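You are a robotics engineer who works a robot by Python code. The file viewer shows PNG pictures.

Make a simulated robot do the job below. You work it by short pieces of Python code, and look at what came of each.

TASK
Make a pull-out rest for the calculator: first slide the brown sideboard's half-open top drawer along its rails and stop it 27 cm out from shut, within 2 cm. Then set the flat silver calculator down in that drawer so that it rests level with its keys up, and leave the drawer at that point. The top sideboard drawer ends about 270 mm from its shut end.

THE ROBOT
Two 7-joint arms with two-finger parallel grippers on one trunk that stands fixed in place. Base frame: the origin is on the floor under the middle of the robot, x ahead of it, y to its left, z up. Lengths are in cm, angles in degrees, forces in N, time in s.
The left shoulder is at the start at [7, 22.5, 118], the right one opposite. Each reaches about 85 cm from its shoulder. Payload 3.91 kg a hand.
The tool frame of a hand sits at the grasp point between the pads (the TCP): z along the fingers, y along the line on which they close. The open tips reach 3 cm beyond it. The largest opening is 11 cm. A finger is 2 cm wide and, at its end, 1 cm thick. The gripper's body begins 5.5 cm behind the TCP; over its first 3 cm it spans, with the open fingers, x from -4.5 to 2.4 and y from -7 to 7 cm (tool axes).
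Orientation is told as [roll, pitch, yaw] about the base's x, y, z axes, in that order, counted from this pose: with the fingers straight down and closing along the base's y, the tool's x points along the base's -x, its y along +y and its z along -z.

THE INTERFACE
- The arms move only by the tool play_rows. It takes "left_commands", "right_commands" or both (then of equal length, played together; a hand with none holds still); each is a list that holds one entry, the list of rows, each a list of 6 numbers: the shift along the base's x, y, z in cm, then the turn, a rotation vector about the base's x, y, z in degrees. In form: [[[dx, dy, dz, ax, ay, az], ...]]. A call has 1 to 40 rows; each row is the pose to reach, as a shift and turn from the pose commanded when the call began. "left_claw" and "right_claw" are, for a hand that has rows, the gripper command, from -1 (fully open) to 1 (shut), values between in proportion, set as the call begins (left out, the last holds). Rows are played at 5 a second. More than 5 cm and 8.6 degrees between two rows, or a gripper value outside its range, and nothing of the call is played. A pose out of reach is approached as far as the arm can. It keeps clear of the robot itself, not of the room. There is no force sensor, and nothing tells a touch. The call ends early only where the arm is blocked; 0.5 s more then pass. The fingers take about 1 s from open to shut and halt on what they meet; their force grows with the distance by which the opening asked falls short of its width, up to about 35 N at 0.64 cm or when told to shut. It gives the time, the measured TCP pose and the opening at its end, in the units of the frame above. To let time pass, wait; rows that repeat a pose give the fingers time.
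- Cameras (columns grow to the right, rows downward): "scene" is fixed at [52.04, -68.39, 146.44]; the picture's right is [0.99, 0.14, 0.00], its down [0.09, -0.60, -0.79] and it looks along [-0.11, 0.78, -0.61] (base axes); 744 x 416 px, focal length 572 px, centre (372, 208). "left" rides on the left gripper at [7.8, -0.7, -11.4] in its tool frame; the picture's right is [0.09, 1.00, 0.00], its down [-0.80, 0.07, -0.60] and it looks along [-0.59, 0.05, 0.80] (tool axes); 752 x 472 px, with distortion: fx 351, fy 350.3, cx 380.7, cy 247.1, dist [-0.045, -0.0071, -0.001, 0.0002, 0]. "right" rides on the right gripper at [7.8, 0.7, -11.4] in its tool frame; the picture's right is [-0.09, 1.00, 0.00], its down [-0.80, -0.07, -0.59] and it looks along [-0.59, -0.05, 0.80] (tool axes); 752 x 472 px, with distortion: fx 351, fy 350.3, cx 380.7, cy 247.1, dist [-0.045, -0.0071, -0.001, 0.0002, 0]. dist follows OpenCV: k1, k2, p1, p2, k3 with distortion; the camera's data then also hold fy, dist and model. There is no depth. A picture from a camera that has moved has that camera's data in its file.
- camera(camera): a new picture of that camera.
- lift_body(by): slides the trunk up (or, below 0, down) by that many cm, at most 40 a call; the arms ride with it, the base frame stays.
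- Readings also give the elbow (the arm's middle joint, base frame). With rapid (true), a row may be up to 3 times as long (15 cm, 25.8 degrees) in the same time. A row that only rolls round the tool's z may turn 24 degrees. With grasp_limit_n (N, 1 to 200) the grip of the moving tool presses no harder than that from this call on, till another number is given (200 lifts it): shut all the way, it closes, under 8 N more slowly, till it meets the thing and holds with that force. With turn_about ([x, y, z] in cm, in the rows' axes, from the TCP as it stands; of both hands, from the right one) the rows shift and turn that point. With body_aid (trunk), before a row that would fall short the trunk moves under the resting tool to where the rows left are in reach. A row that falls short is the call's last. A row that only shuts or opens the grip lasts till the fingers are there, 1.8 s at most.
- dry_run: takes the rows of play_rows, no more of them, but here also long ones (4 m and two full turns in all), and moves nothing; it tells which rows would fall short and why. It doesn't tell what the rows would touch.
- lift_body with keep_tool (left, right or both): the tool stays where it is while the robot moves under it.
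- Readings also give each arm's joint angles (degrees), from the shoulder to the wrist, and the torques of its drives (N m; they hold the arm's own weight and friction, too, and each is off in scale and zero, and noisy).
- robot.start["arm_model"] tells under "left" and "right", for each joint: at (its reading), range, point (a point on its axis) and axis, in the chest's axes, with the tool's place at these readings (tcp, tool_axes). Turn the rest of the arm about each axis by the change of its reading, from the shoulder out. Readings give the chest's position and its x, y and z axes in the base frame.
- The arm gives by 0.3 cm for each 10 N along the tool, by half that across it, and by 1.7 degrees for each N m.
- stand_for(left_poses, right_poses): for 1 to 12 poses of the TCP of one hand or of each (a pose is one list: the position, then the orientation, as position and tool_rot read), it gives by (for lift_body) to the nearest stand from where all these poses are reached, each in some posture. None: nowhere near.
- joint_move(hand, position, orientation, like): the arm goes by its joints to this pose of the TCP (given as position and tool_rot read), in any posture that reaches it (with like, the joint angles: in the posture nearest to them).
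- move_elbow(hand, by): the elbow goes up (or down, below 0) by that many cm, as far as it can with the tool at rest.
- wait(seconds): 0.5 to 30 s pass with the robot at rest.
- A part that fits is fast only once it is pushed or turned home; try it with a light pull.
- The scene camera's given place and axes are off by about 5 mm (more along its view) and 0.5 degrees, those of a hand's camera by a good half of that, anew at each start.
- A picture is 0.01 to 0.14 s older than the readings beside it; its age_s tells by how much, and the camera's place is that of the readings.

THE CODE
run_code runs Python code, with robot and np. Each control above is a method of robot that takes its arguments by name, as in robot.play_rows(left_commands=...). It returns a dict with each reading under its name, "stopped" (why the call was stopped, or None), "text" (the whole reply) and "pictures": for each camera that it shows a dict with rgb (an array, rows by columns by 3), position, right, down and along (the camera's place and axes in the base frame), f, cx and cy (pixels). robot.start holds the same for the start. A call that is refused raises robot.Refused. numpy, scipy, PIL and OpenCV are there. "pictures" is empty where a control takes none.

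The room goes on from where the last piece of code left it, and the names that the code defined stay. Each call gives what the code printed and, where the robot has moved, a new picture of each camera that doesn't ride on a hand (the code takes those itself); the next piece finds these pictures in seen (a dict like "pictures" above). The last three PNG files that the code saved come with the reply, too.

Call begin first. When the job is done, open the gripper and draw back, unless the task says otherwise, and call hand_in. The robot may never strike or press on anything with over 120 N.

Request:
begin()

```text
The code runs in /workdir/runs/start0.
time_s: 0.0
left_position: [54.73, 27.95, 110.44]
left_tool_rot: [0.0, 0.1, 0.0]
left_grip_width: 10.99
left_joint angles: [137.1, 31.1, -134.3, 78.8, -83.8, 40.8, 124.3]
left_joint torques: [20.23, -2.42, 7.44, -6.68, 0.03, 0.13, 0.05]
left_elbow: [26.0, 37.14, 136.36]
right_position: [49.79, -11.33, 110.48]
right_tool_rot: [-0.1, 0.0, 0.0]
right_grip_width: 10.97
right_joint angles: [132.7, 22.5, -115.3, 90.4, -83.7, 38.6, 151.2]
right_joint torques: [14.97, 1.24, 6.63, -4.44, -0.11, -0.14, 0.03]
right_elbow: [28.36, -32.5, 136.72]
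trunk travel left (down, up): [-67.5, 26.5]
chest position: [0.62, 0.11, 118.06]
chest axes: [[1.0, 0.0, -0.0045], [0.0, 1.0, -0.0006], [0.0045, 0.0006, 1.0]]
at 0 s; pictures: scene
```

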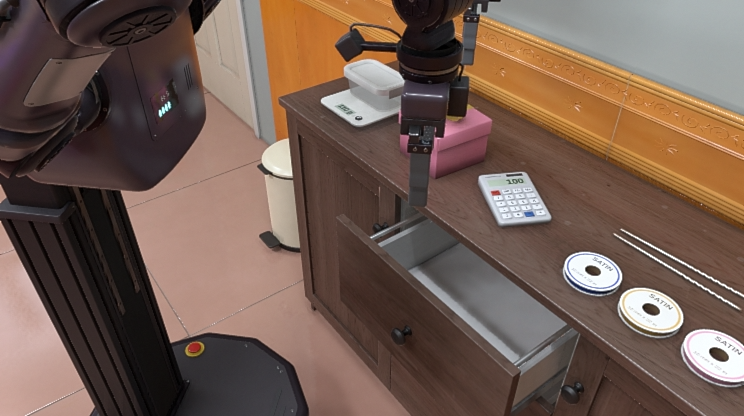

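```python
from PIL import Image
import cv2, json
print(robot.start.keys())
print(robot.start["arm_model"])
print(robot.start["text"])
def save(p,name,scale=1):
    im=Image.fromarray(p['rgb'])
    if scale!=1: im=im.resize((int(im.width*scale),int(im.height*scale)),Image.LANCZOS)
    im.save(name)
P={}
for c in ['scene','left','right']:
    r=robot.camera(camera=c)
    p=r['pictures'][c]; P[c]=p
    print(c,{k:v for k,v in p.items() if k!='rgb'})
    save(p,f'{c}0.png',2)
```

```text
dict_keys(['stopped', 'text', 'time_s', 'left_position', 'left_tool_rot', 'left_grip_width', 'left_joint angles', 'left_joint torques', 'left_elbow', 'right_position', 'right_tool_rot', 'right_grip_width', 'right_joint angles', 'right_joint torques', 'right_elbow', 'trunk travel left (down, up)', 'chest position', 'chest axes', 'pictures', 'arm_model'])
{'left': {'at': [137.09, 31.07, -134.28, 78.81, -83.78, 40.81, 124.27], 'range': [[-66.0, 170.0], [-23.0, 147.0], [-147.0, 147.0], [2.0, 144.0], [-84.0, 84.0], [-115.0, 115.0], [-172.0, 172.0]], 'point': [[6.47, 15.43, 0.06], [6.47, 22.43, 0.06], [11.69, 27.07, 5.73], [25.41, 36.68, 18.57], [50.81, 23.64, 17.73], [53.62, 27.69, 12.08], [53.67, 27.7, 6.58]], 'axis': [[0.0, -1.0, -0.0006], [-0.7355, -0.0004, 0.6775], [-0.5803, -0.5158, -0.6303], [0.2825, 0.5984, -0.7498], [-0.421, -0.625, -0.6574], [-0.8263, 0.5632, -0.0063], [-0.0081, -0.0007, 1.0]], 'slides': [False, False, False, False, False, False, False], 'tcp': [53.77, 27.71, -6.92], 'tool_axes': [[-1.0, 0.0002, -0.0081], [0.0002, 1.0, 0.0007], [0.0081, 0.0007, -1.0]]}, 'right': {'at': [132.73, 22.51, -115.27, 90.4, -83.74, 38.58, 151.22], 'range': [[-66.0, 170.0], [-23.0, 147.0], [-147.0, 147.0], [2.0, 144.0], [-84.0, 84.0], [-115.0, 115.0], [-172.0, 172.0]], 'point': [[6.47, -15.57, 0.04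], [6.47, -22.57, 0.04], [12.55, -26.02, 5.7], [27.83, -32.39, 18.77], [44.57, -9.26, 17.75], [48.71, -11.51, 11.92], [48.76, -11.51, 6.42]], 'axis': [[0.0, -1.0, -0.0006], [0.6818, 0.0004, -0.7315], [0.6758, -0.3832, 0.6297], [-0.497, 0.394, 0.7732], [0.6796, -0.3773, 0.6291], [0.4822, 0.8761, 0.0045], [0.0083, 0.0006, -1.0]], 'slides': [False, False, False, False, False, False, False], 'tcp': [48.87, -11.5, -7.08], 'tool_axes': [[-1.0, 0.0008, -0.0083], [0.0008, 1.0, 0.0006], [0.0083, 0.0006, -1.0]]}}
time_s: 0.0
left_position: [54.73, 27.95, 110.44]
left_tool_rot: [0.0, 0.1, 0.0]
left_grip_width: 10.99
left_joint angles: [137.1, 31.1, -134.3, 78.8, -83.8, 40.8, 124.3]
left_joint torques: [20.23, -2.42, 7.44, -6.68, 0.03, 0.13, 0.05]
left_elbow: [26.0, 37.14, 136.36]
right_position: [49.79, -11.33, 110.48]
right_tool_rot: [-0.1, 0.0, 0.0]
right_grip_width: 10.97
right_joint angles: [132.7, 22.5, -115.3, 90.4, -83.7, 38.6, 151.2]
right_joint torques: [14.97, 1.24, 6.63, -4.44, -0.11, -0.14, 0.03]
right_elbow: [28.36, -32.5, 136.72]
trunk travel left (down, up): [-67.5, 26.5]
chest position: [0.62, 0.11, 118.06]
chest axes: [[1.0, 0.0, -0.0045], [0.0, 1.0, -0.0006], [0.0045, 0.0006, 1.0]]
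scene {'position': array([ 52.04, -68.39, 146.44]), 'right': array([0.9896, 0.1436, 0.    ]), 'down': array([ 0.0875, -0.6032, -0.7928]), 'along': array([-0.1139,  0.7846, -0.6095]), 'f': 571.5, 'cx': 372.0, 'cy': 208.0, 'age_s': 0.043}
left {'position': array([ 47.05,  27.03, 121.76]), 'right': array([-0.0883,  0.9961, -0.0016]), 'down': array([0.8019, 0.0721, 0.593 ]), 'along': array([ 0.5909,  0.051 , -0.8052]), 'f': 351.0, 'cx': 380.7, 'cy': 247.1, 'fy': 350.3, 'dist': array([-0.045 , -0.0071, -0.001 ,  0.0002,  0.    ]), 'model': 'radial', 'age_s': 0.033}
right {'position': array([ 42.14, -10.71, 121.74]), 'right': array([ 0.0873,  0.9962, -0.002 ]), 'down': array([ 0.8016, -0.0691,  0.5939]), 'along': array([ 0.5914, -0.0533, -0.8046]), 'f': 351.0, 'cx': 380.7, 'cy': 247.1, 'fy': 350.3, 'dist': array([-0.045 , -0.0071, -0.001 ,  0.0002,  0.    ]), 'model': 'radial', 'age_s': 0.056}
at 0 s; pictures: scene0.png, left0.png, right0.png
```

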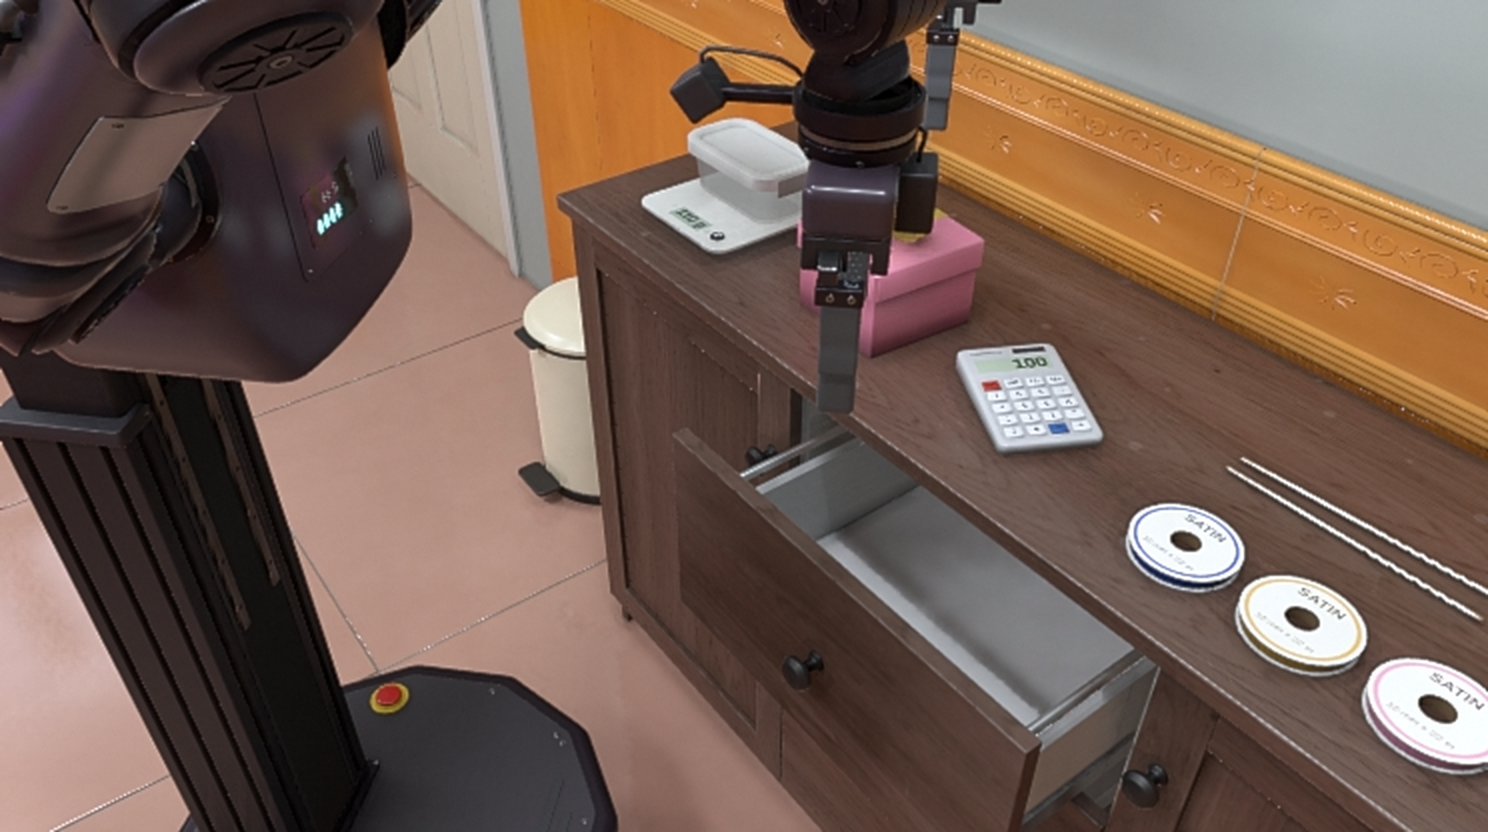

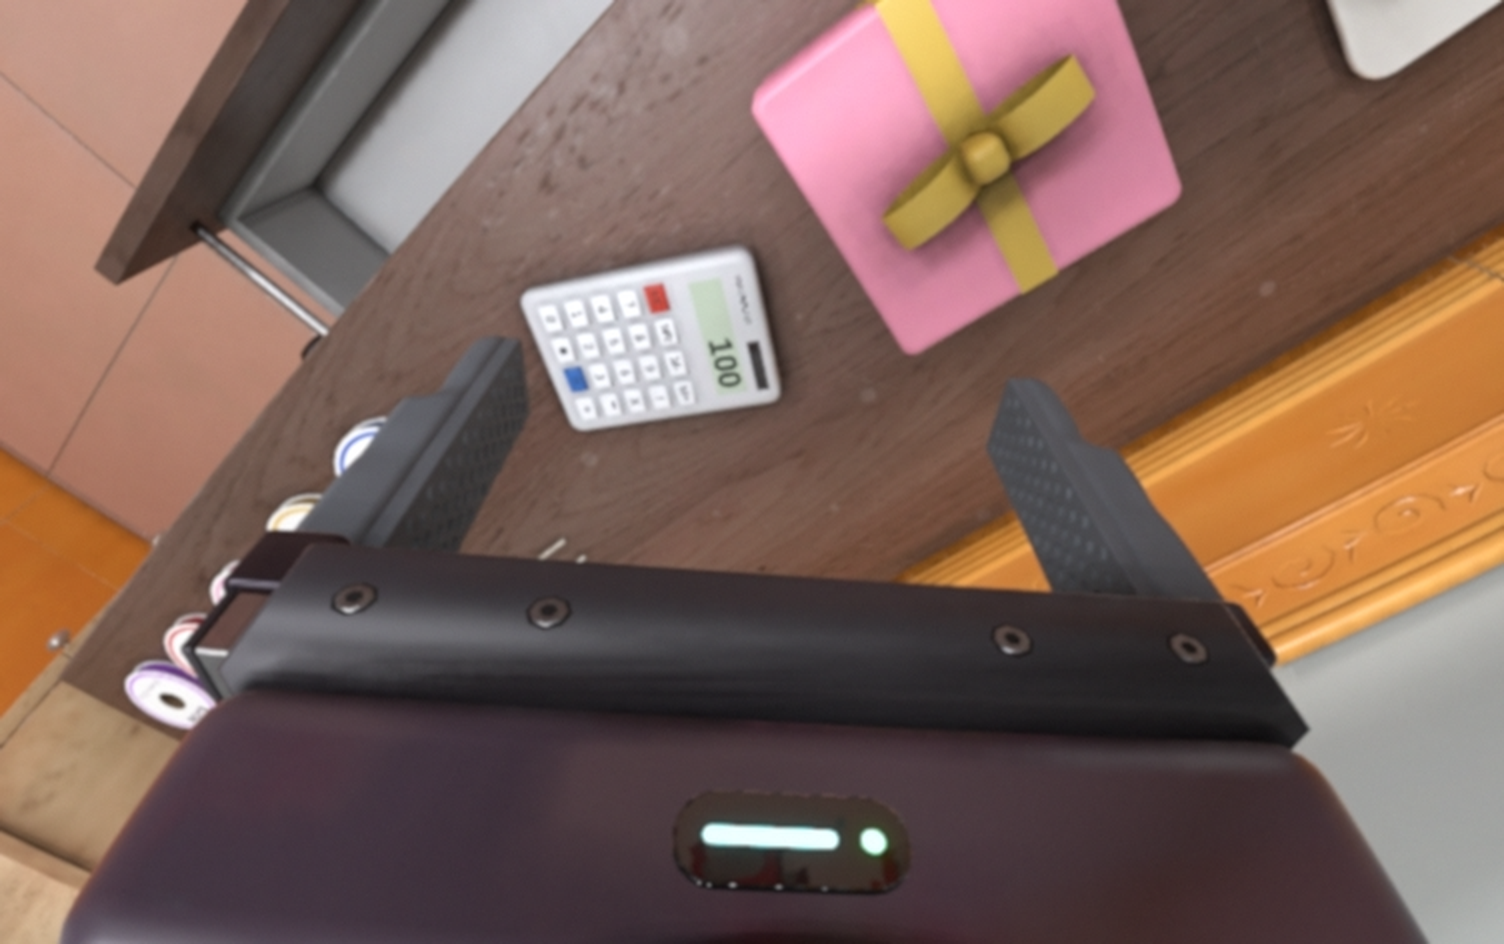

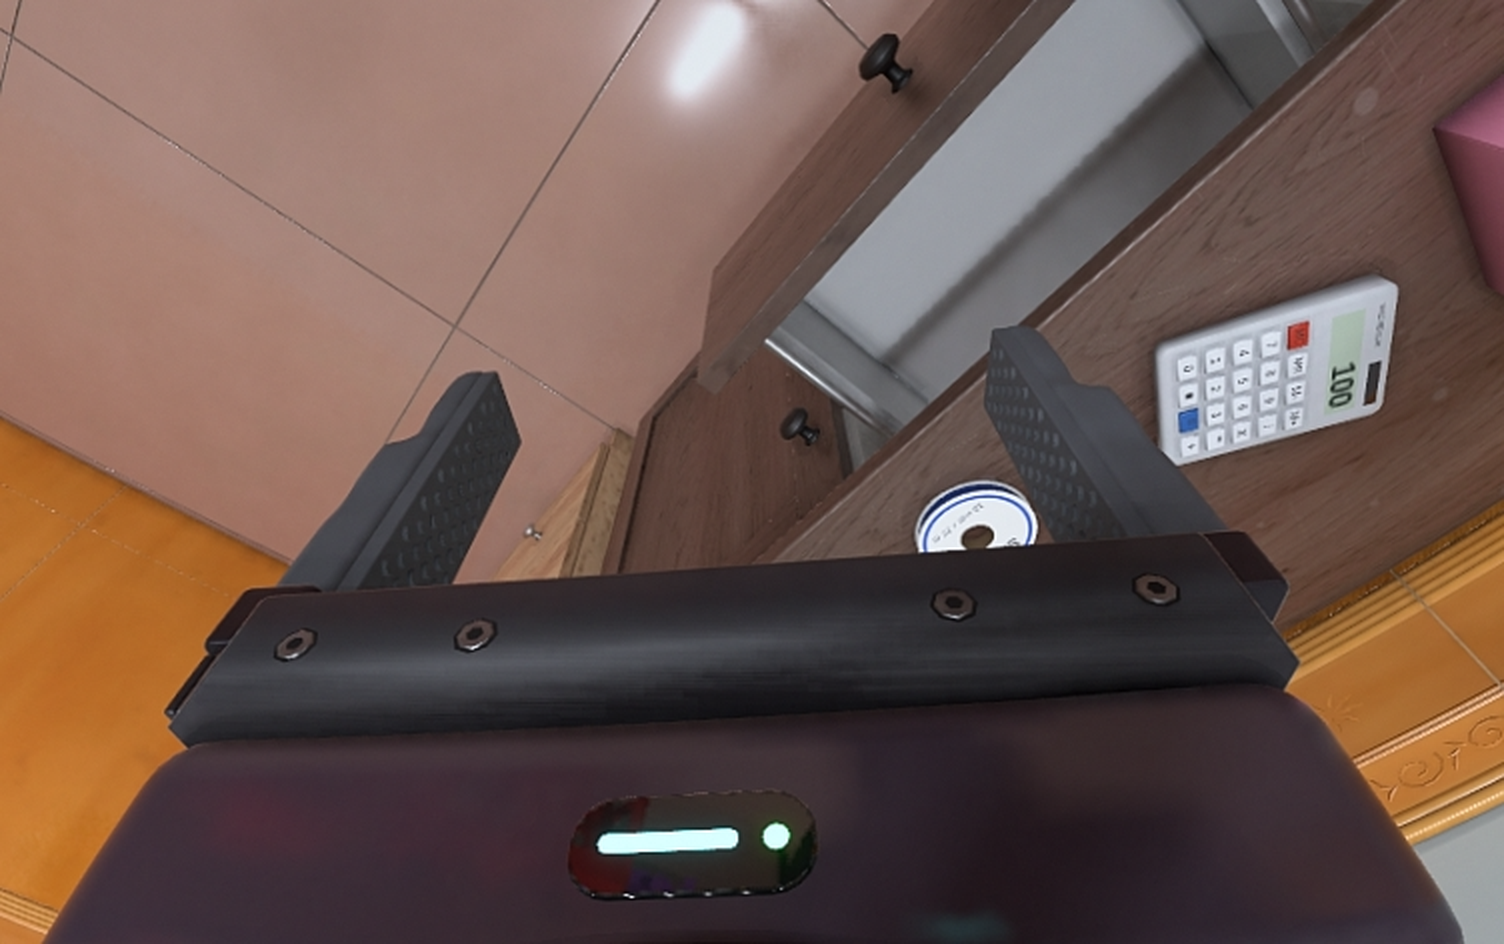

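```python
def ray(p,u,v):
    if 'dist' in p:
        K=np.array([[p['f'],0,p['cx']],[0,p['fy'],p['cy']],[0,0,1.]])
        x,y=cv2.undistortPointsIter(np.array([[[u,v]]],float),K,np.array(p['dist']),None,None,(cv2.TERM_CRITERIA_COUNT|cv2.TERM_CRITERIA_EPS,50,1e-9))[0,0]
    else:
        x,y=(u-p['cx'])/p['f'],(v-p['cy'])/p['f']
    d=np.array(p['along'])+x*np.array(p['right'])+y*np.array(p['down'])
    return np.array(p['position'],float),d/np.linalg.norm(d)
def proj(p,X):
    X=np.atleast_2d(X)-p['position']
    c=np.stack([X@p['right'],X@p['down'],X@p['along']],1)
    if 'dist' in p:
        K=np.array([[p['f'],0,p['cx']],[0,p['fy'],p['cy']],[0,0,1.]])
        return cv2.projectPoints(c,np.zeros(3),np.zeros(3),K,np.array(p['dist']))[0][:,0]
    return np.stack([p['cx']+p['f']*c[:,0]/c[:,2],p['cy']+p['f']*c[:,1]/c[:,2]],1)
def tri(obs):
    A=np.zeros((3,3));b=np.zeros(3);rs=[]
    for p,u,v in obs:
        o,d=ray(p,u,v);M=np.eye(3)-np.outer(d,d);A+=M;b+=M@o;rs.append((o,M))
    X=np.linalg.solve(A,b)
    return X.round(2),[round(float(np.linalg.norm(M@(X-o))),2) for o,M in rs]
def onz(p,u,v,z):
    o,d=ray(p,u,v);return o+d*(z-o[2])/d[2]
def h(u,v,s=2): return (u+.5)/s-.5,(v+.5)/s-.5
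S,L,R=P['scene'],P['left'],P['right']
def T(**k): return tri([(P[{'s':'scene','l':'left','r':'right'}[a]],*h(*b)) for a,b in k.items()])
print('red',T(s=(991,386),l=(656,298),r=(1298,335)))
print('blue',T(s=(1058,428),l=(575,379),r=(1188,420)))
print('TL',T(s=(958,352),l=(748,247),r=(1396,278)))
print('TR',T(s=(1050,344),l=(781,400),r=(1380,412)))
print('BR',T(s=(1103,436),l=(577,432),r=(1175,465)))
print('BL',T(s=(1000,450),l=(521,294),r=(1157,343)))
print('knob',T(s=(797,672),r=(880,58)))
print('knob2',T(s=(1141,787),r=(796,424)))
print('front corner',T(s=(1040,740),l=(118,283),r=(716,393)))
print('front corner out',T(s=(1028,751),l=(96,266),r=(698,380)))
print('blue spool',T(s=(1186,541),r=(978,538)))
def crop(p,box,name,s=6):
    im=Image.fromarray(p['rgb']).crop(box); im=im.resize((im.width*s,im.height*s),Image.BICUBIC); im.save(name)
crop(S,(320,170,620,416),'c1.png',5)
```

```text
red (array([62.52, 21.9 , 81.8 ]), [0.64, 0.2, 0.78])
blue (array([68.49, 16.64, 81.44]), [0.65, 0.25, 0.81])
TL (array([59.21, 27.1 , 81.77]), [0.8, 0.16, 0.86])
TR (array([68.62, 29.93, 81.85]), [0.63, 0.19, 0.77])
BR (array([72.49, 16.6 , 81.21]), [0.51, 0.2, 0.67])
BL (array([63.2 , 13.57, 80.69]), [0.68, 0.33, 0.93])
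knob (array([46.86, -3.35, 68.36]), [0.34, 0.34])
knob2 (array([ 75.09, -10.41,  67.34]), [0.51, 0.51])
front corner (array([ 65.67, -15.32,  77.64]), [0.51, 0.51, 0.82])
front corner out (array([ 64.62, -16.44,  77.65]), [0.57, 0.48, 0.84])
blue spool (array([77.21,  2.51, 82.18]), [0.54, 0.54])
at 0 s; pictures: c1.png
```

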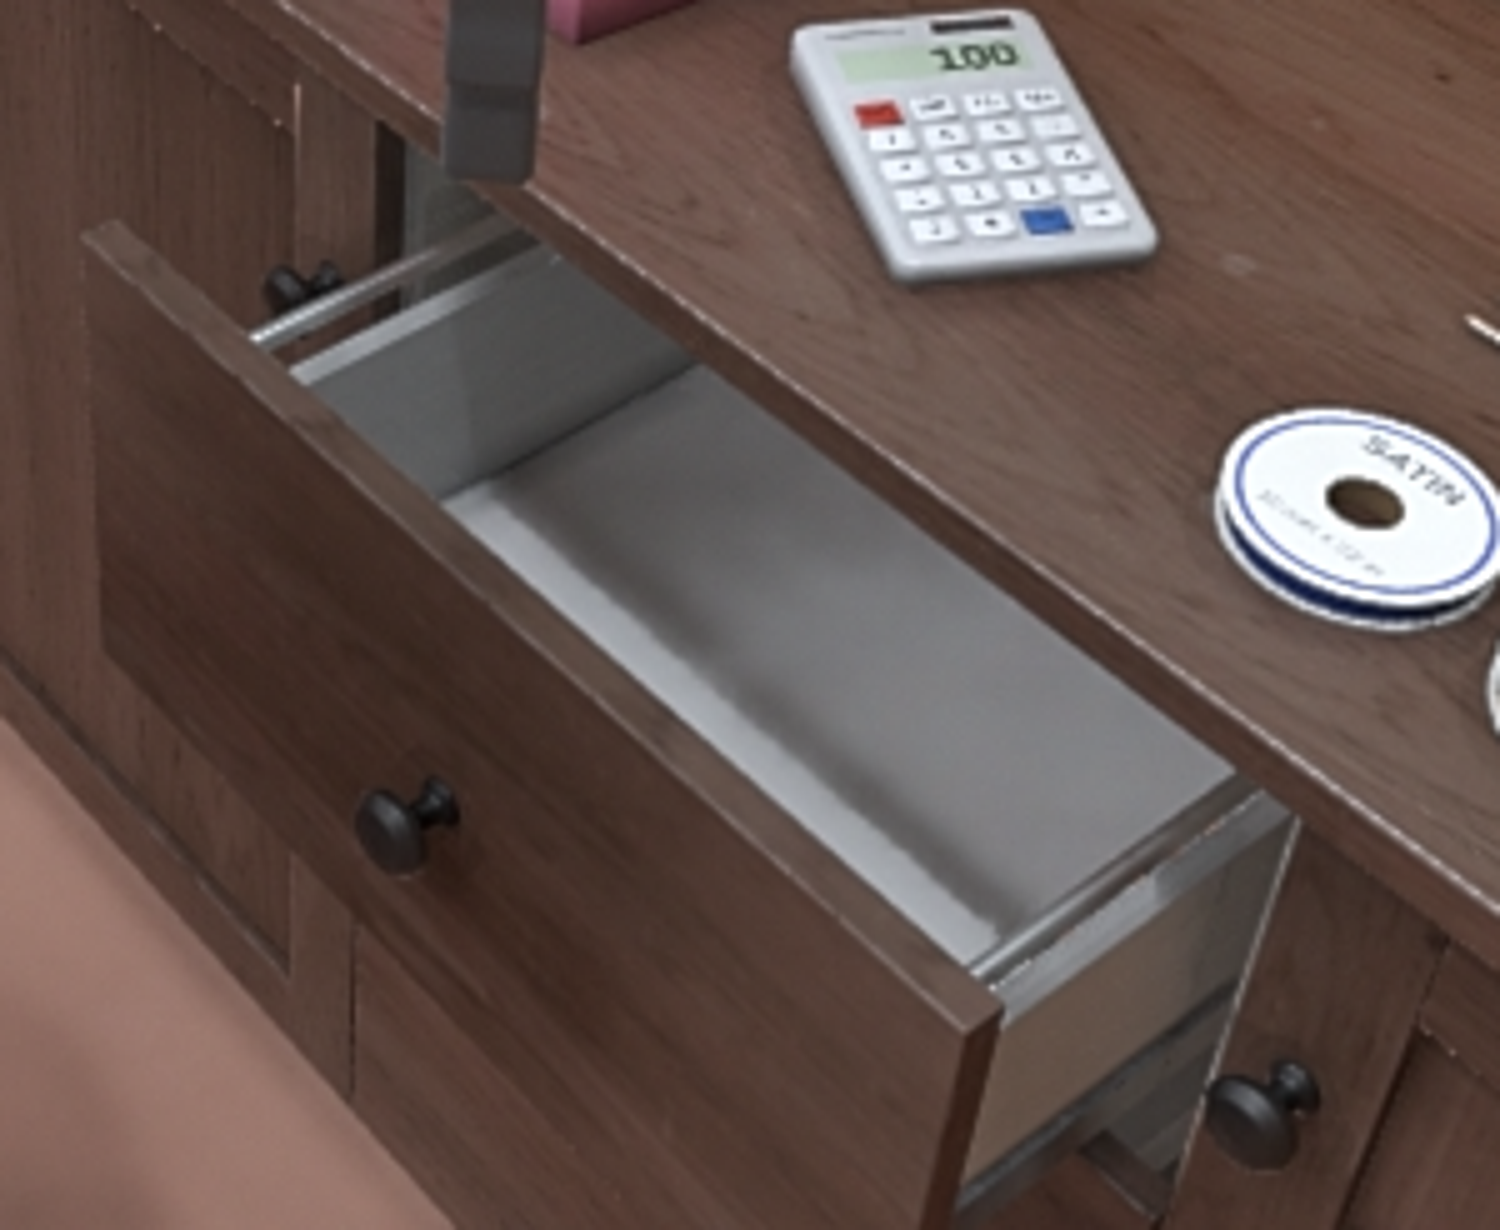

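```python
a=onz(S,*h(674,435),77.6); b=onz(S,*h(1028,751),77.6)
print(a,b,np.linalg.norm(b-a),np.degrees(np.arctan2(*(b-a)[[1,0]])))
a2=onz(R,*h(698,380),77.6); b2=onz(R,*h(1034,0),77.6)
print(a2,b2,np.degrees(np.arctan2(*(a2-b2)[[1,0]])))
for z in [79.5,80,80.5]:
    e1=onz(S,*h(560,196),z); e2=onz(S,*h(1420,832),z)
    print(z,e1,e2,np.degrees(np.arctan2(*(e2-e1)[[1,0]])))
    e1=onz(R,*h(1400,0),z); e2=onz(R,*h(775,560),z)
    print(z,e1,e2,np.degrees(np.arctan2(*(e2-e1)[[1,0]])))
    e1=onz(L,*h(612,0),z); e2=onz(L,*h(62,680),z)
    print(z,e1,e2,np.degrees(np.arctan2(*(e2-e1)[[1,0]])))
```

```text
[32.8456412  16.33978373 77.6       ] [ 64.89638129 -15.73293429  77.6       ] 45.342134722221296 -45.019637789366385
[ 64.26810754 -17.20943343  77.6       ] [43.62412373  3.41108156 77.6       ] -44.96741351808885
79.5 [ 9.4445417  60.30985585 79.5       ] [ 89.52939358 -19.90602707  79.5       ] -45.04683400037104
79.5 [44.12697492 22.40942159 79.5       ] [ 79.78812697 -13.02966587  79.5       ] -44.821050917825445
79.5 [48.0404494  19.50232503 79.5       ] [107.87718659 -39.07216352  79.5       ] -44.389257393518776
80 [ 9.76270318 59.3485483  80.        ] [ 89.24937122 -20.26817208  80.        ] -45.04683400037104
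80 [44.10345485 22.01738298 80.        ] [ 79.34248153 -13.00220771  80.        ] -44.821050917825445
80 [48.02873088 19.59138886 80.        ] [107.15750856 -38.2900745   80.        ] -44.389257393518776
80.5 [10.08086465 58.38724074 80.5       ] [ 88.96934886 -20.63031708  80.5       ] -45.04683400037104
80.5 [44.07993479 21.62534437 80.5       ] [ 78.89683609 -12.97474954  80.5       ] -44.82105091782544
80.5 [48.01701236 19.68045269 80.5       ] [106.43783054 -37.50798549  80.5       ] -44.38925739351876
at 0 s; pictures: none, as the robot has not moved
```

```python
from scipy.spatial.transform import Rotation as Rot, Slerp
R0=np.diag([-1.,1,-1])
state=dict(robot.start)
def upd(r):
    for k,v in r.items():
        if k not in('pictures','text'): state[k]=v
    return r
def E(rpy): return Rot.from_euler('xyz',rpy,degrees=True)
def ab(X): X=np.array(X,float); return np.array([(X[0]+X[1])/2**.5,(X[1]-X[0])/2**.5,X[2]])
def xy(a,b,z): return np.array([(a-b)/2**.5,(a+b)/2**.5,z])
def mkrows(hand,wps,step=3.0,astep=6.0,hold=1,smooth=True):
    p0=np.array(state[hand+'_position'],float); r0=E(state[hand+'_tool_rot'])
    rows=[];pp,rp=p0,r0
    for pos,rpy in wps:
        pos=np.array(pos,float); r1=E(rpy) if not isinstance(rpy,Rot) else rpy
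        dr=(r1*rp.inv()).as_rotvec()
        n=max(1,int(np.ceil(max(np.linalg.norm(pos-pp)/step,np.degrees(np.linalg.norm(dr))/astep))))
        for i in range(1,n+1):
            s=i/n
            rr=Rot.from_rotvec(dr*s)*rp
            rows.append([*(pp+(pos-pp)*s-p0),*np.degrees((rr*r0.inv()).as_rotvec())])
        pp,rp=pos,r1
    rows+= [rows[-1]]*hold
    return [[float(x) for x in r] for r in rows]
def show(hand):
    print(hand,'pos',state[hand+'_position'],'ab',ab(state[hand+'_position']).round(2),'rot',state[hand+'_tool_rot'],'w',state[hand+'_grip_width'],'\n   q',state[hand+'_joint angles'],'elb',state[hand+'_elbow'],'tau',state[hand+'_joint torques'],'chest',state['chest position'],'stopped',state['stopped'])
def move(hand,wps,claw=None,step=3.0,astep=6.0,hold=1,**kw):
    rows=mkrows(hand,wps,step,astep,hold)
    k={hand+'_commands':[rows]}
    if claw is not None: k[hand+'_claw']=claw
    r=upd(robot.play_rows(**k,**kw)); show(hand)
    if r['stopped']: print(r['text'])
    return r
def dry(hand,wps,step=4.5,astep=8):
    r=robot.dry_run(**{hand+'_commands':[mkrows(hand,wps,step,astep,0)]}); print(r['text']); return r
def cam(c,name=None,s=2):
    p=robot.camera(camera=c)['pictures'][c]
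    if name: save(p,name,s)
    return p
dry('right',[(xy(15,-48,100),[0,-20,45])])
dry('right',[(xy(15,-48,100),[0,-20,45]),(xy(18,-35.5,80),[0,-45,45]),(xy(31,-35.5,68.4),[0,-45,45]),(xy(19,-35.5,68.4),[0,-45,45])])
for pt in [-30,-45,-60,-90]:
    print(pt,robot.stand_for(right_poses=[[*xy(31,-35.5,68.4),0,pt,45],[*xy(19,-35.5,68.4),0,pt,45]])['text'])
```

```text
every row is in reach
every row is in reach
-30 by: 0.0
-45 by: 0.0
-60 by: 0.0
-90 by: -10.0
at 0 s; pictures: scene
```

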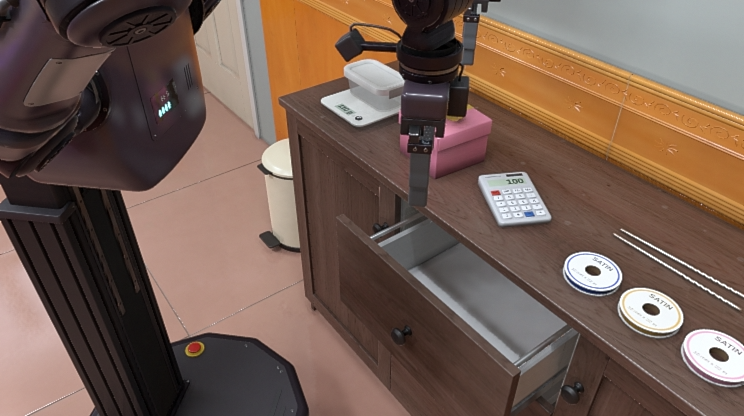

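```python
move('right',[(xy(20,-48,100),[0,-10,45])])
V1=cam('right','v1.png')
move('right',[(xy(20,-62,88),[0,-10,55])])
V2=cam('right','v2.png')
```

```text
right pos [47.94, -20.03, 100.16] ab [ 19.74 -48.06 100.16] rot [0.0, -9.9, 45.1] w 10.97 
   q [132.3, 46.9, -127.4, 112.7, -64.9, 20.8, 108.4] elb [23.74, -43.15, 131.67] tau [12.68, -3.2, 7.5, -3.62, 0.21, -0.2, 0.01] chest [0.44, -0.08, 117.91] stopped None
right pos [58.14, -29.49, 88.09] ab [ 20.26 -61.96  88.09] rot [-0.1, -10.0, 55.0] w 10.97 
   q [105.8, 45.2, -123.4, 79.5, -60.0, 18.1, 71.6] elb [28.75, -42.72, 122.99] tau [17.21, -1.71, 7.66, -2.06, 0.39, -0.15, 0.16] chest [0.54, -0.02, 117.88] stopped None
at 5 s; pictures: scene, v1.png, v2.png
```

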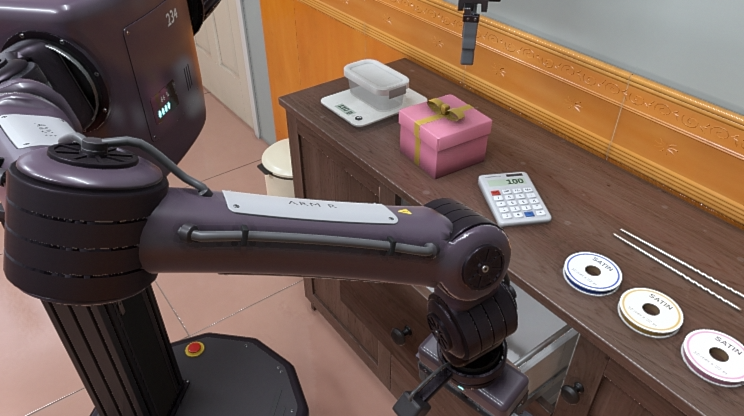

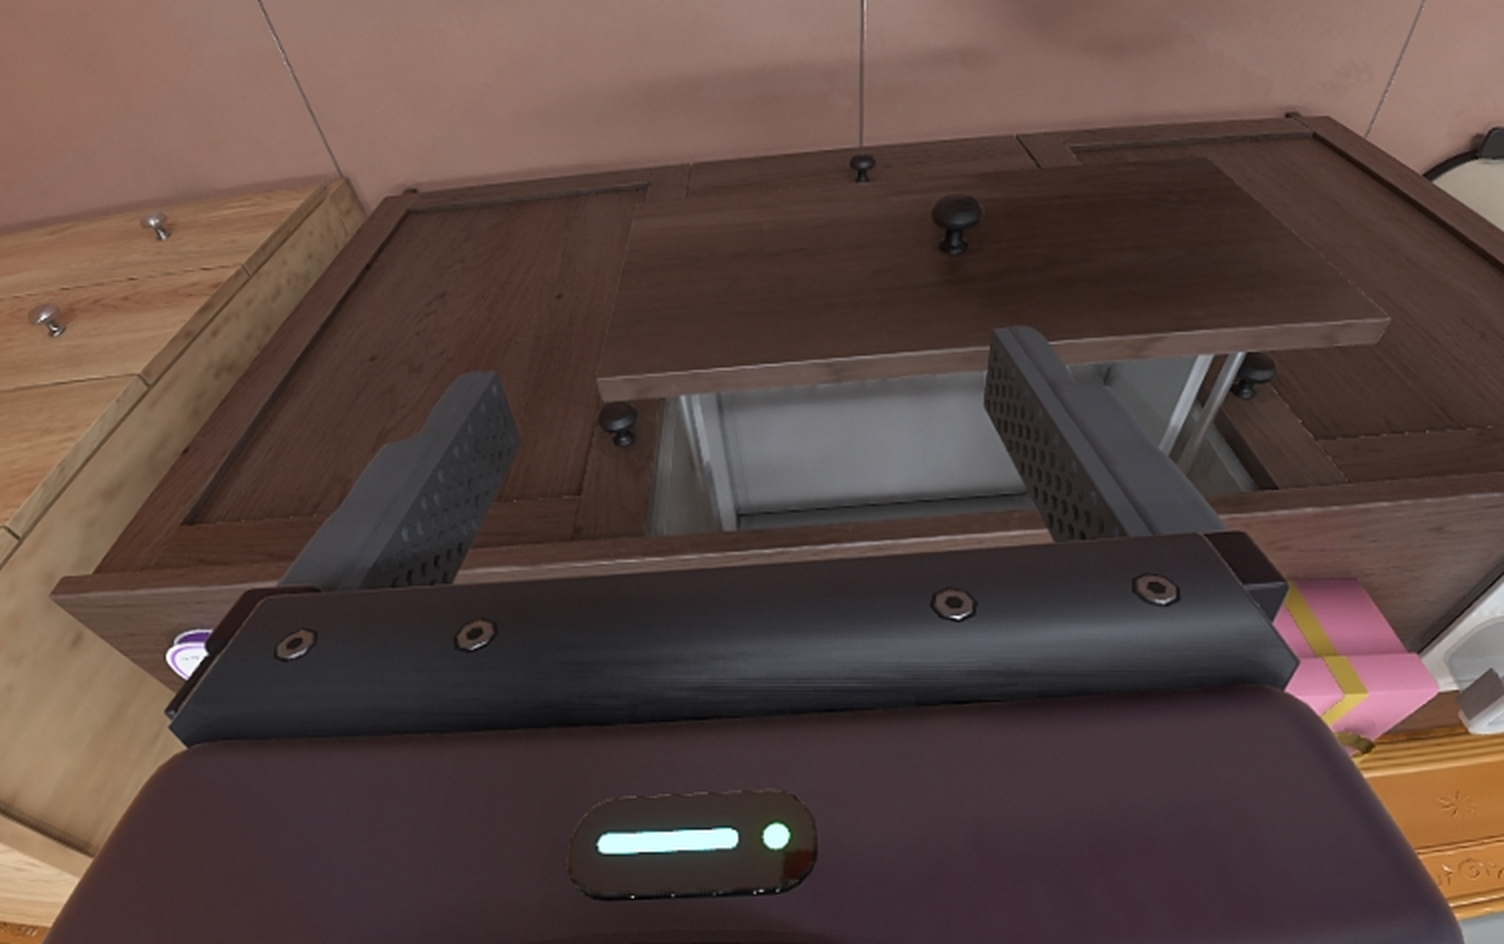

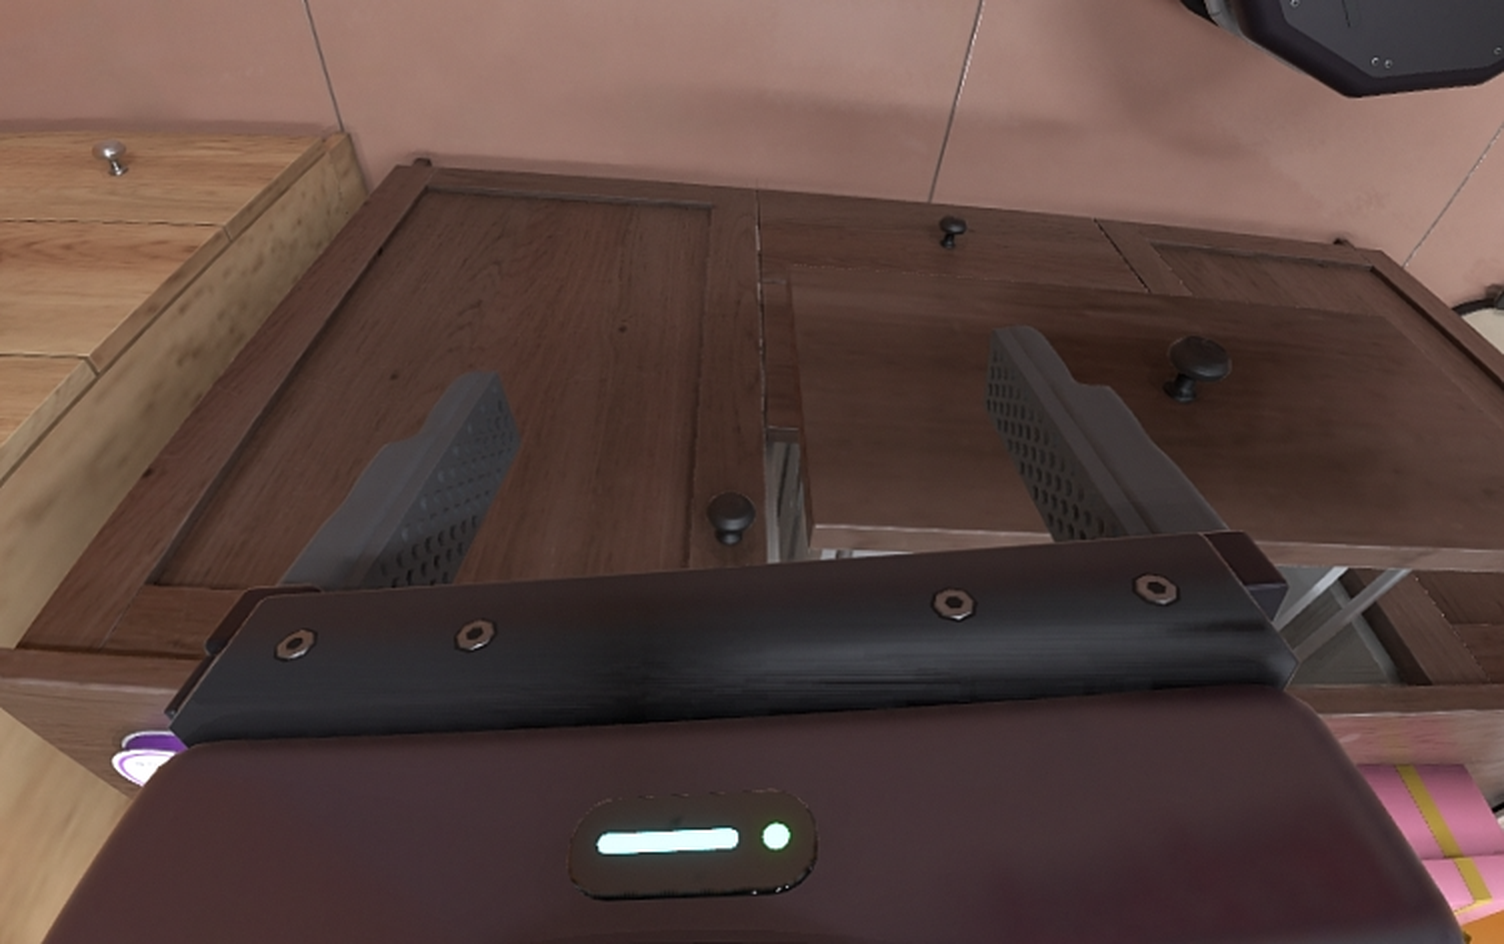

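```python
dry('right',[(xy(30,-66,92),[0,-5,100])])
move('right',[(xy(30,-66,92),[0,-5,100])])
V3=cam('right','v3.png')
move('right',[(xy(42,-50,98),[0,10,80])])
V4=cam('right','v4.png')
```

```text
every row is in reach
right pos [67.59, -25.56, 91.78] ab [ 29.72 -65.87  91.78] rot [0.6, -5.3, 99.7] w 10.97 
   q [98.0, 7.4, -143.9, 26.4, -67.1, 55.4, 16.7] elb [36.7, -25.28, 120.63] tau [21.74, -0.59, 1.02, -6.27, 0.07, -0.05, 0.07] chest [0.61, -0.06, 118.26] stopped None
right pos [65.95, -12.45, 96.02] ab [ 37.83 -55.44  96.02] rot [0.5, 4.9, 86.6] w 10.97 
   q [105.5, -7.8, -145.3, 33.1, -72.8, 52.4, 43.7] elb [35.88, -17.17, 124.08] tau [19.96, 2.57, 1.66, -6.78, -0.08, -0.32, 0.09] chest [0.49, 0.07, 117.81] stopped None
at 10 s; pictures: scene, v3.png, v4.png
```

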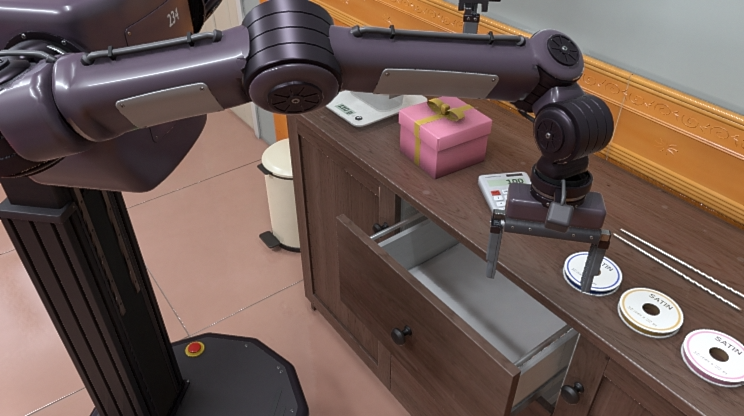

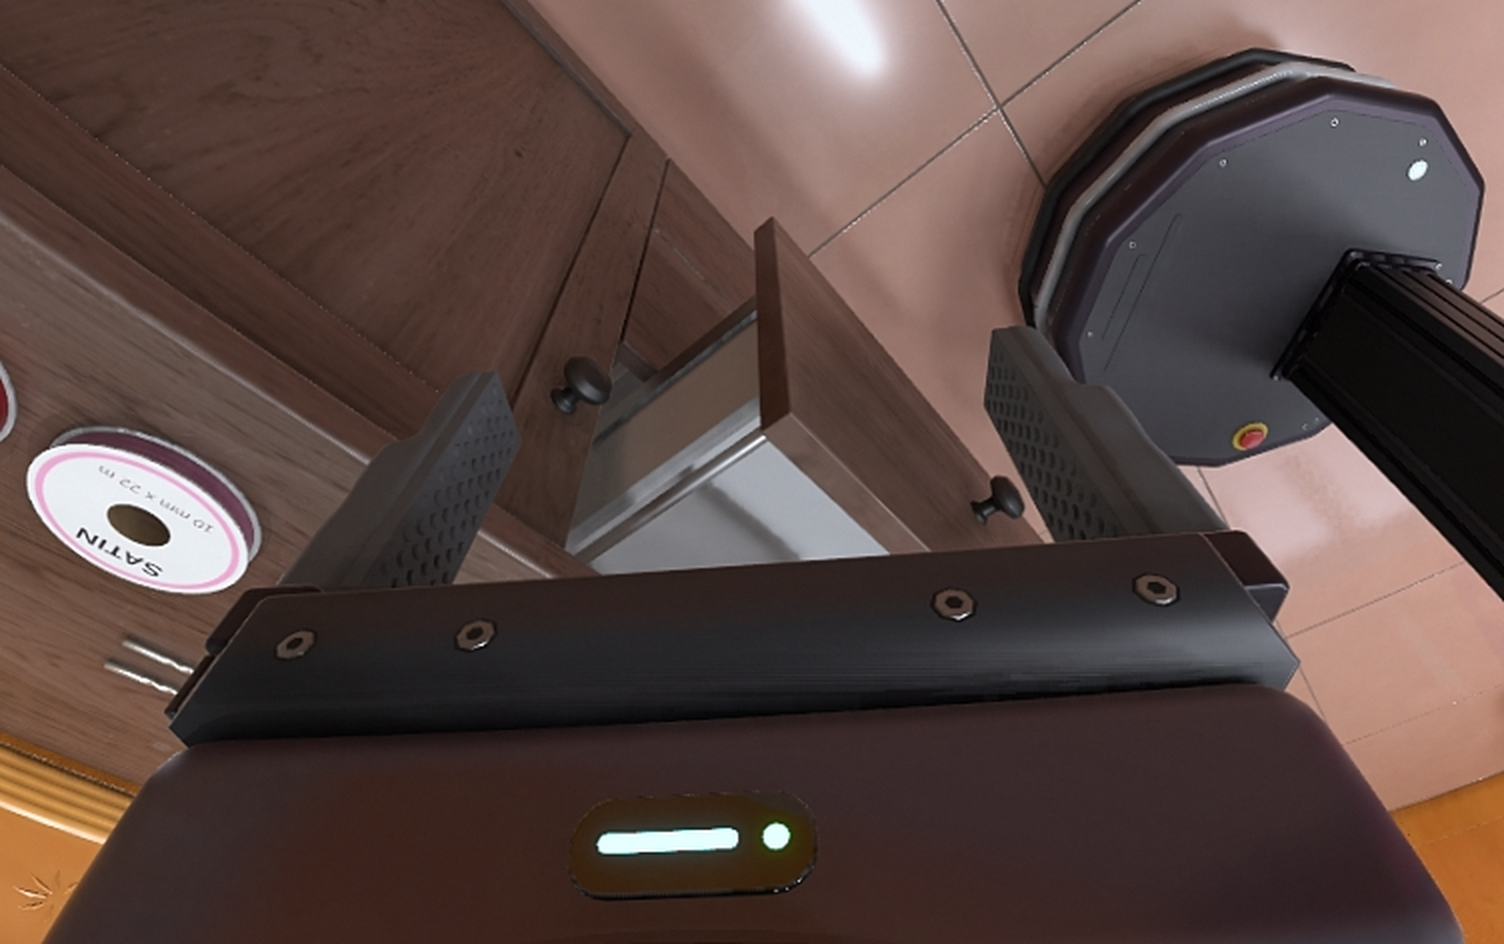

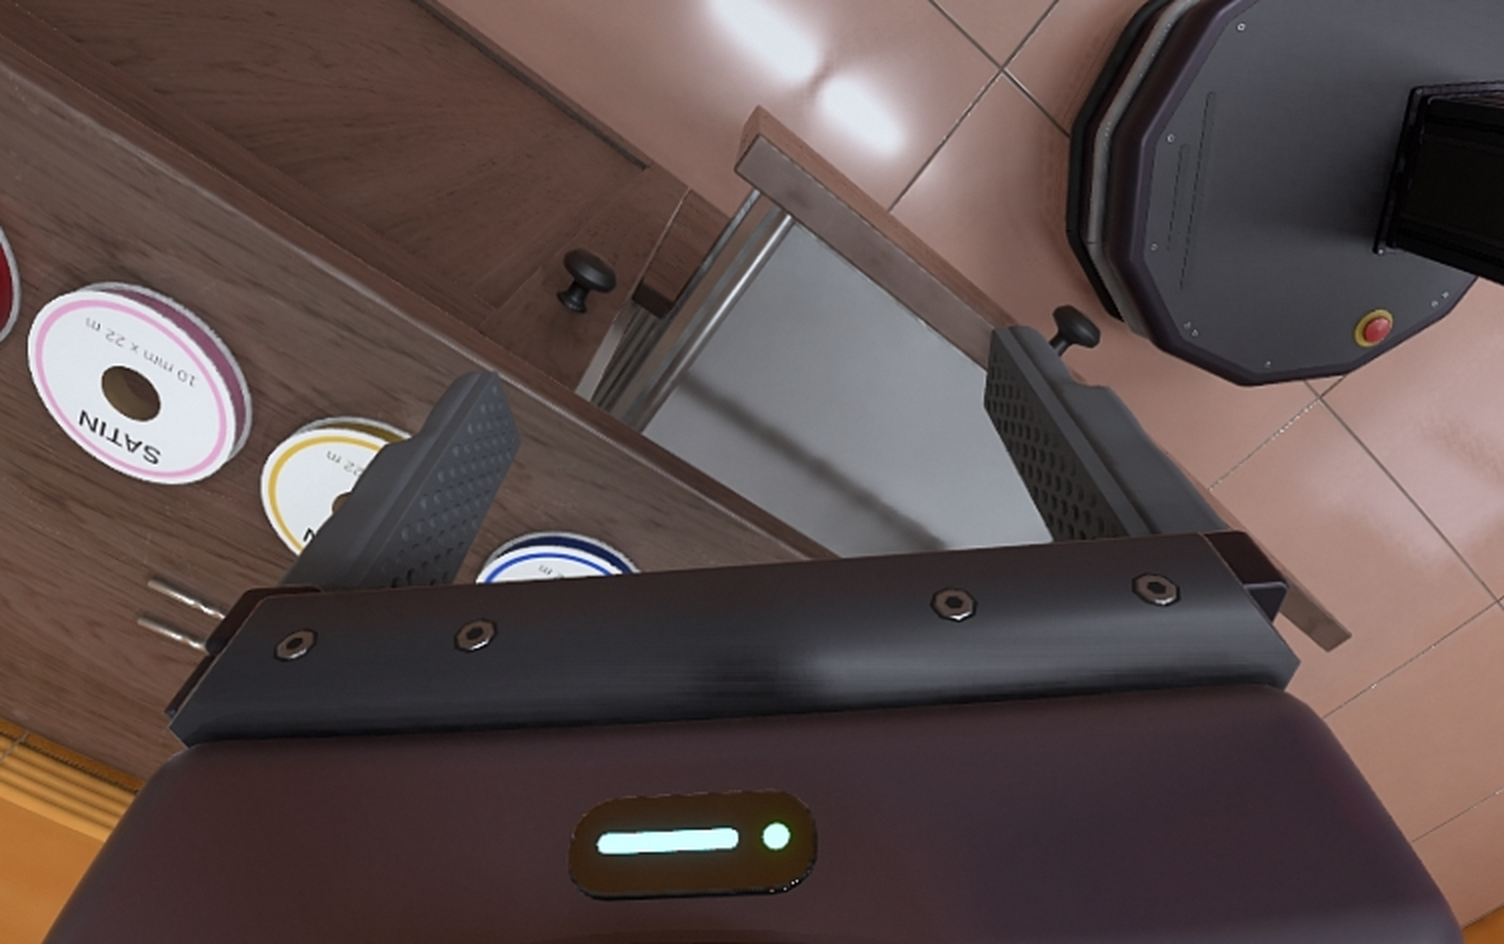

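```python
from scipy.optimize import least_squares
views={'S':(S,'scene'),'L':(L,'left'),'R':(R,'right'),'V1':(V1,'right'),'V2':(V2,'right'),'V3':(V3,'right'),'V4':(V4,'right')}
obs={
'knob':dict(S=(797,671),R=(880,58),V1=(956,213),V2=(1200,358),V3=(1007,497),V4=(1076,326)),
'knob_base':dict(R=(901,78),V1=(953,246),V2=(1181,391),V3=(979,511)),
'dknob':dict(S=(1140,789),R=(796,424),V1=(618,417),V2=(731,512),V3=(587,380),V4=(589,270)),
'dknob_base':dict(R=(809,436),V1=(623,440),V2=(729,537),V3=(563,400),V4=(571,299)),
'lknob':dict(V1=(862,162),V2=(952,226)),
'fr_out':dict(S=(1026,752),L=(96,266),R=(698,379),V1=(597,380),V2=(813,525),V3=(790,414),V4=(757,137)),
'fr_in':dict(S=(1041,742),L=(117,284),R=(714,393),V1=(602,400),V2=(808,548),V3=(762,429),V4=(735,169)),
'fl_out':dict(S=(673,435),V1=(1389,319),V4=(1351,636)),
'fl_in':dict(S=(686,428),V1=(1383,343),V4=(1329,651)),
'fr_bot':dict(R=(714,269),V3=(772,217),V4=(759,105)),
'red':dict(S=(991,386),L=(656,298),R=(1298,335)),
'blue':dict(S=(1058,428),L=(575,379),R=(1188,420)),
'pink':dict(S=(1438,709),V3=(139,526),V4=(131,393)),
'bspool':dict(S=(1186,541),R=(978,538)),
'tile':dict(R=(456,326),V3=(998,108),V4=(1002,68)),
'estop':dict(S=(390,695),V3=(1251,437),V4=(1377,327)),
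'doorbot':dict(V1=(690,163),V2=(757,188),V3=(668,158),V4=(690,188)),
'doorpanel':dict(V1=(650,184),V2=(713,207),V3=(630,134),V4=(648,167)),
}
def corr(p,c):
    M=np.stack([p['right'],p['down'],p['along']],1)
    M2=M@Rot.from_rotvec(np.radians(c[3:])).as_matrix()
    q=dict(p); q['position']=p['position']+M@c[:3]; q['right'],q['down'],q['along']=M2.T
    return q
def BA(views,obs,verbose=True):
    names=list(obs); cams=['scene','left','right']
    X0=np.array([tri([(views[v][0],*h(*uv)) for v,uv in obs[n].items()])[0] for n in names])
    def res(x,rep=False):
        C={c:x[6*i:6*i+6] for i,c in enumerate(cams)}; X=x[18:].reshape(-1,3); out=[]
        vv={k:corr(p,C[c]) for k,(p,c) in views.items()}
        for n,Xn in zip(names,X):
            es={}
            for v,uv in obs[n].items():
                e=proj(vv[v],Xn)[0]-np.array(h(*uv)); out+=list(e/0.7); es[v]=round(float(np.linalg.norm(e)),1)
            if rep: print(n,ab(Xn).round(2),es)
        out+=list(C['scene']/[.5,.5,.8,.5,.5,.5])+list(C['left']/.3)+list(C['right']/.3)
        return np.array(out)
    s=least_squares(res,np.r_[np.zeros(18),X0.ravel()],loss='soft_l1')
    if verbose: res(s.x,True); print(s.x[:18].reshape(3,6).round(2))
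    return {c:s.x[6*i:6*i+6] for i,c in enumerate(cams)},dict(zip(names,s.x[18:].reshape(-1,3)))
C,X=BA(views,obs)
```

```text
knob [ 31.46 -35.    66.  ] {'S': 0.7, 'R': 0.7, 'V1': 0.3, 'V2': 0.4, 'V3': 0.1, 'V4': 0.3}
knob_base [ 33.72 -34.97  66.01] {'R': 1.4, 'V1': 0.7, 'V2': 0.6, 'V3': 0.8}
dknob [ 46.86 -60.98  65.64] {'S': 0.3, 'R': 0.6, 'V1': 0.5, 'V2': 0.3, 'V3': 0.3, 'V4': 0.6}
dknob_base [ 48.82 -61.03  66.17] {'R': 1.3, 'V1': 1.3, 'V2': 0.9, 'V3': 1.4, 'V4': 0.3}
lknob [ 47.16 -34.83  17.58] {'V1': 0.7, 'V2': 0.6}
fr_out [ 34.13 -57.83  77.5 ] {'S': 0.3, 'L': 0.5, 'R': 1.3, 'V1': 0.6, 'V2': 0.9, 'V3': 0.4, 'V4': 0.6}
fr_in [ 35.66 -57.88  77.5 ] {'S': 0.3, 'L': 0.3, 'R': 0.7, 'V1': 0.4, 'V2': 1.3, 'V3': 1.2, 'V4': 0.3}
fl_out [ 33.72 -12.1   77.68] {'S': 0.6, 'V1': 0.1, 'V4': 0.5}
fl_in [ 35.38 -11.66  77.56] {'S': 1.0, 'V1': 1.6, 'V4': 0.8}
fr_bot [ 34.07 -57.81  54.17] {'R': 0.2, 'V3': 0.5, 'V4': 0.3}
red [ 59.63 -28.68  82.06] {'S': 0.3, 'L': 0.3, 'R': 0.5}
blue [ 60.23 -36.67  81.64] {'S': 0.5, 'L': 0.1, 'R': 0.3}
pink [ 57.82 -74.13  81.27] {'S': 0.3, 'V3': 0.3, 'V4': 0.5}
bspool [ 57.66 -52.91  81.31] {'S': 0.2, 'R': 0.1}
tile [ 19.96 -58.52  66.02] {'R': 75.8, 'V3': 0.7, 'V4': 117.5}
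estop [ 7.11 18.53 26.61] {'S': 0.1, 'V3': 1.1, 'V4': 0.5}
doorbot [ 49.34 -58.     6.93] {'V1': 0.6, 'V2': 0.5, 'V3': 0.5, 'V4': 0.7}
doorpanel [ 49.52 -63.62  12.5 ] {'V1': 0.4, 'V2': 0.9, 'V3': 0.5, 'V4': 0.4}
[[ 0.32  0.16 -1.72 -0.22 -0.42 -0.3 ]
 [-0.    0.02 -0.3   0.02 -0.17 -0.42]
 [ 0.22  0.12 -0.42 -0.47  0.44 -0.04]]
at 10 s; pictures: none, as the robot has not moved
```

```python
del obs['tile']
C,X=BA(views,obs)
move('right',[(xy(20,-50,95),[0,-10,45])])
r=dry('right',[(xy(20,-35,77),[0,-50,45]),(xy(30.4,-35,67),[0,-50,45]),(xy(18,-35,67),[0,-50,45]),(xy(13,-35,72),[0,-50,45])])
```

```text
knob [ 31.49 -35.01  66.05] {'S': 0.7, 'R': 0.8, 'V1': 0.4, 'V2': 0.5, 'V3': 0.1, 'V4': 0.3}
knob_base [ 33.74 -34.99  66.07] {'R': 1.3, 'V1': 0.8, 'V2': 0.6, 'V3': 0.8}
dknob [ 46.84 -60.97  65.72] {'S': 0.3, 'R': 0.7, 'V1': 0.5, 'V2': 0.3, 'V3': 0.4, 'V4': 0.4}
dknob_base [ 48.8  -61.02  66.25] {'R': 1.2, 'V1': 1.2, 'V2': 0.9, 'V3': 1.4, 'V4': 0.4}
lknob [ 47.21 -34.89  17.68] {'V1': 0.7, 'V2': 0.6}
fr_out [ 34.13 -57.8   77.55] {'S': 0.3, 'L': 0.5, 'R': 1.0, 'V1': 0.7, 'V2': 0.9, 'V3': 0.5, 'V4': 0.5}
fr_in [ 35.65 -57.86  77.55] {'S': 0.3, 'L': 0.4, 'R': 0.5, 'V1': 0.4, 'V2': 1.2, 'V3': 1.4, 'V4': 0.5}
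fl_out [ 33.77 -12.13  77.72] {'S': 0.6, 'V1': 0.1, 'V4': 0.5}
fl_in [ 35.42 -11.7   77.61] {'S': 0.9, 'V1': 1.6, 'V4': 0.8}
fr_bot [ 34.09 -57.8   54.28] {'R': 0.3, 'V3': 0.4, 'V4': 0.3}
red [ 59.63 -28.73  82.11] {'S': 0.3, 'L': 0.3, 'R': 0.5}
blue [ 60.21 -36.71  81.69] {'S': 0.5, 'L': 0.1, 'R': 0.2}
pink [ 57.81 -74.12  81.29] {'S': 0.3, 'V3': 0.4, 'V4': 0.6}
bspool [ 57.64 -52.93  81.37] {'S': 0.1, 'R': 0.1}
estop [ 7.26 18.56 26.61] {'S': 0.1, 'V3': 1.1, 'V4': 0.5}
doorbot [ 49.38 -58.01   7.05] {'V1': 0.7, 'V2': 0.6, 'V3': 0.6, 'V4': 0.7}
doorpanel [ 49.55 -63.63  12.63] {'V1': 0.4, 'V2': 0.9, 'V3': 0.4, 'V4': 0.4}
[[ 0.25  0.14 -1.63 -0.21 -0.35 -0.28]
 [-0.04  0.05 -0.28 -0.01 -0.2  -0.36]
 [ 0.29  0.13 -0.42 -0.51  0.36 -0.02]]
right pos [49.59, -21.1, 95.01] ab [ 20.15 -49.99  95.01] rot [-0.1, -10.1, 45.3] w 10.97 
   q [113.7, 51.2, -113.9, 107.6, -70.5, 10.3, 101.0] elb [25.89, -44.54, 125.2] tau [13.54, -1.55, 8.3, -1.24, 0.32, -0.21, 0.08] chest [0.48, 0.03, 117.8] stopped None
every row is in reach
at 13 s; pictures: scene
```

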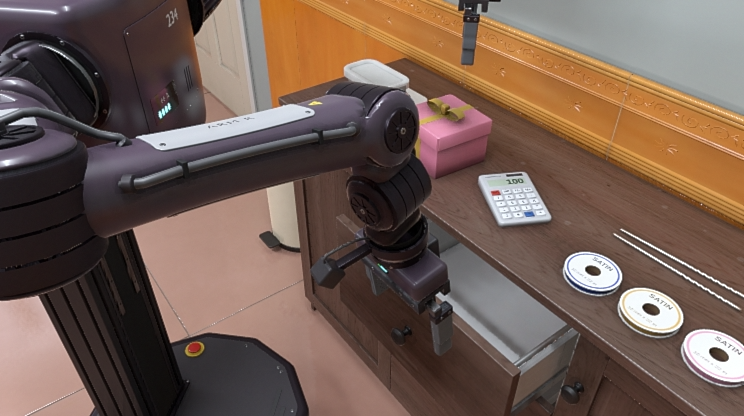

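```python
move('right',[(xy(19,-35,77),[0,-50,45]),(xy(24.5,-35,71.5),[0,-50,45])],claw=-0.25)
V5=cam('right','v5.png')
print(proj(corr(V5,C['right']),X['knob'])*2+.5)
```

```text
right pos [41.8, -7.45, 71.37] ab [ 24.29 -34.83  71.37] rot [-0.2, -50.0, 44.9] w 6.88 
   q [59.5, 50.1, -121.2, 108.3, 16.5, -23.2, 64.4] elb [24.25, -44.63, 106.55] tau [10.95, 3.66, 5.97, 4.62, 1.35, 0.09, 0.05] chest [0.42, -0.02, 117.86] stopped None
[[741.51831534 315.46381926]]
at 15 s; pictures: scene, v5.png
```

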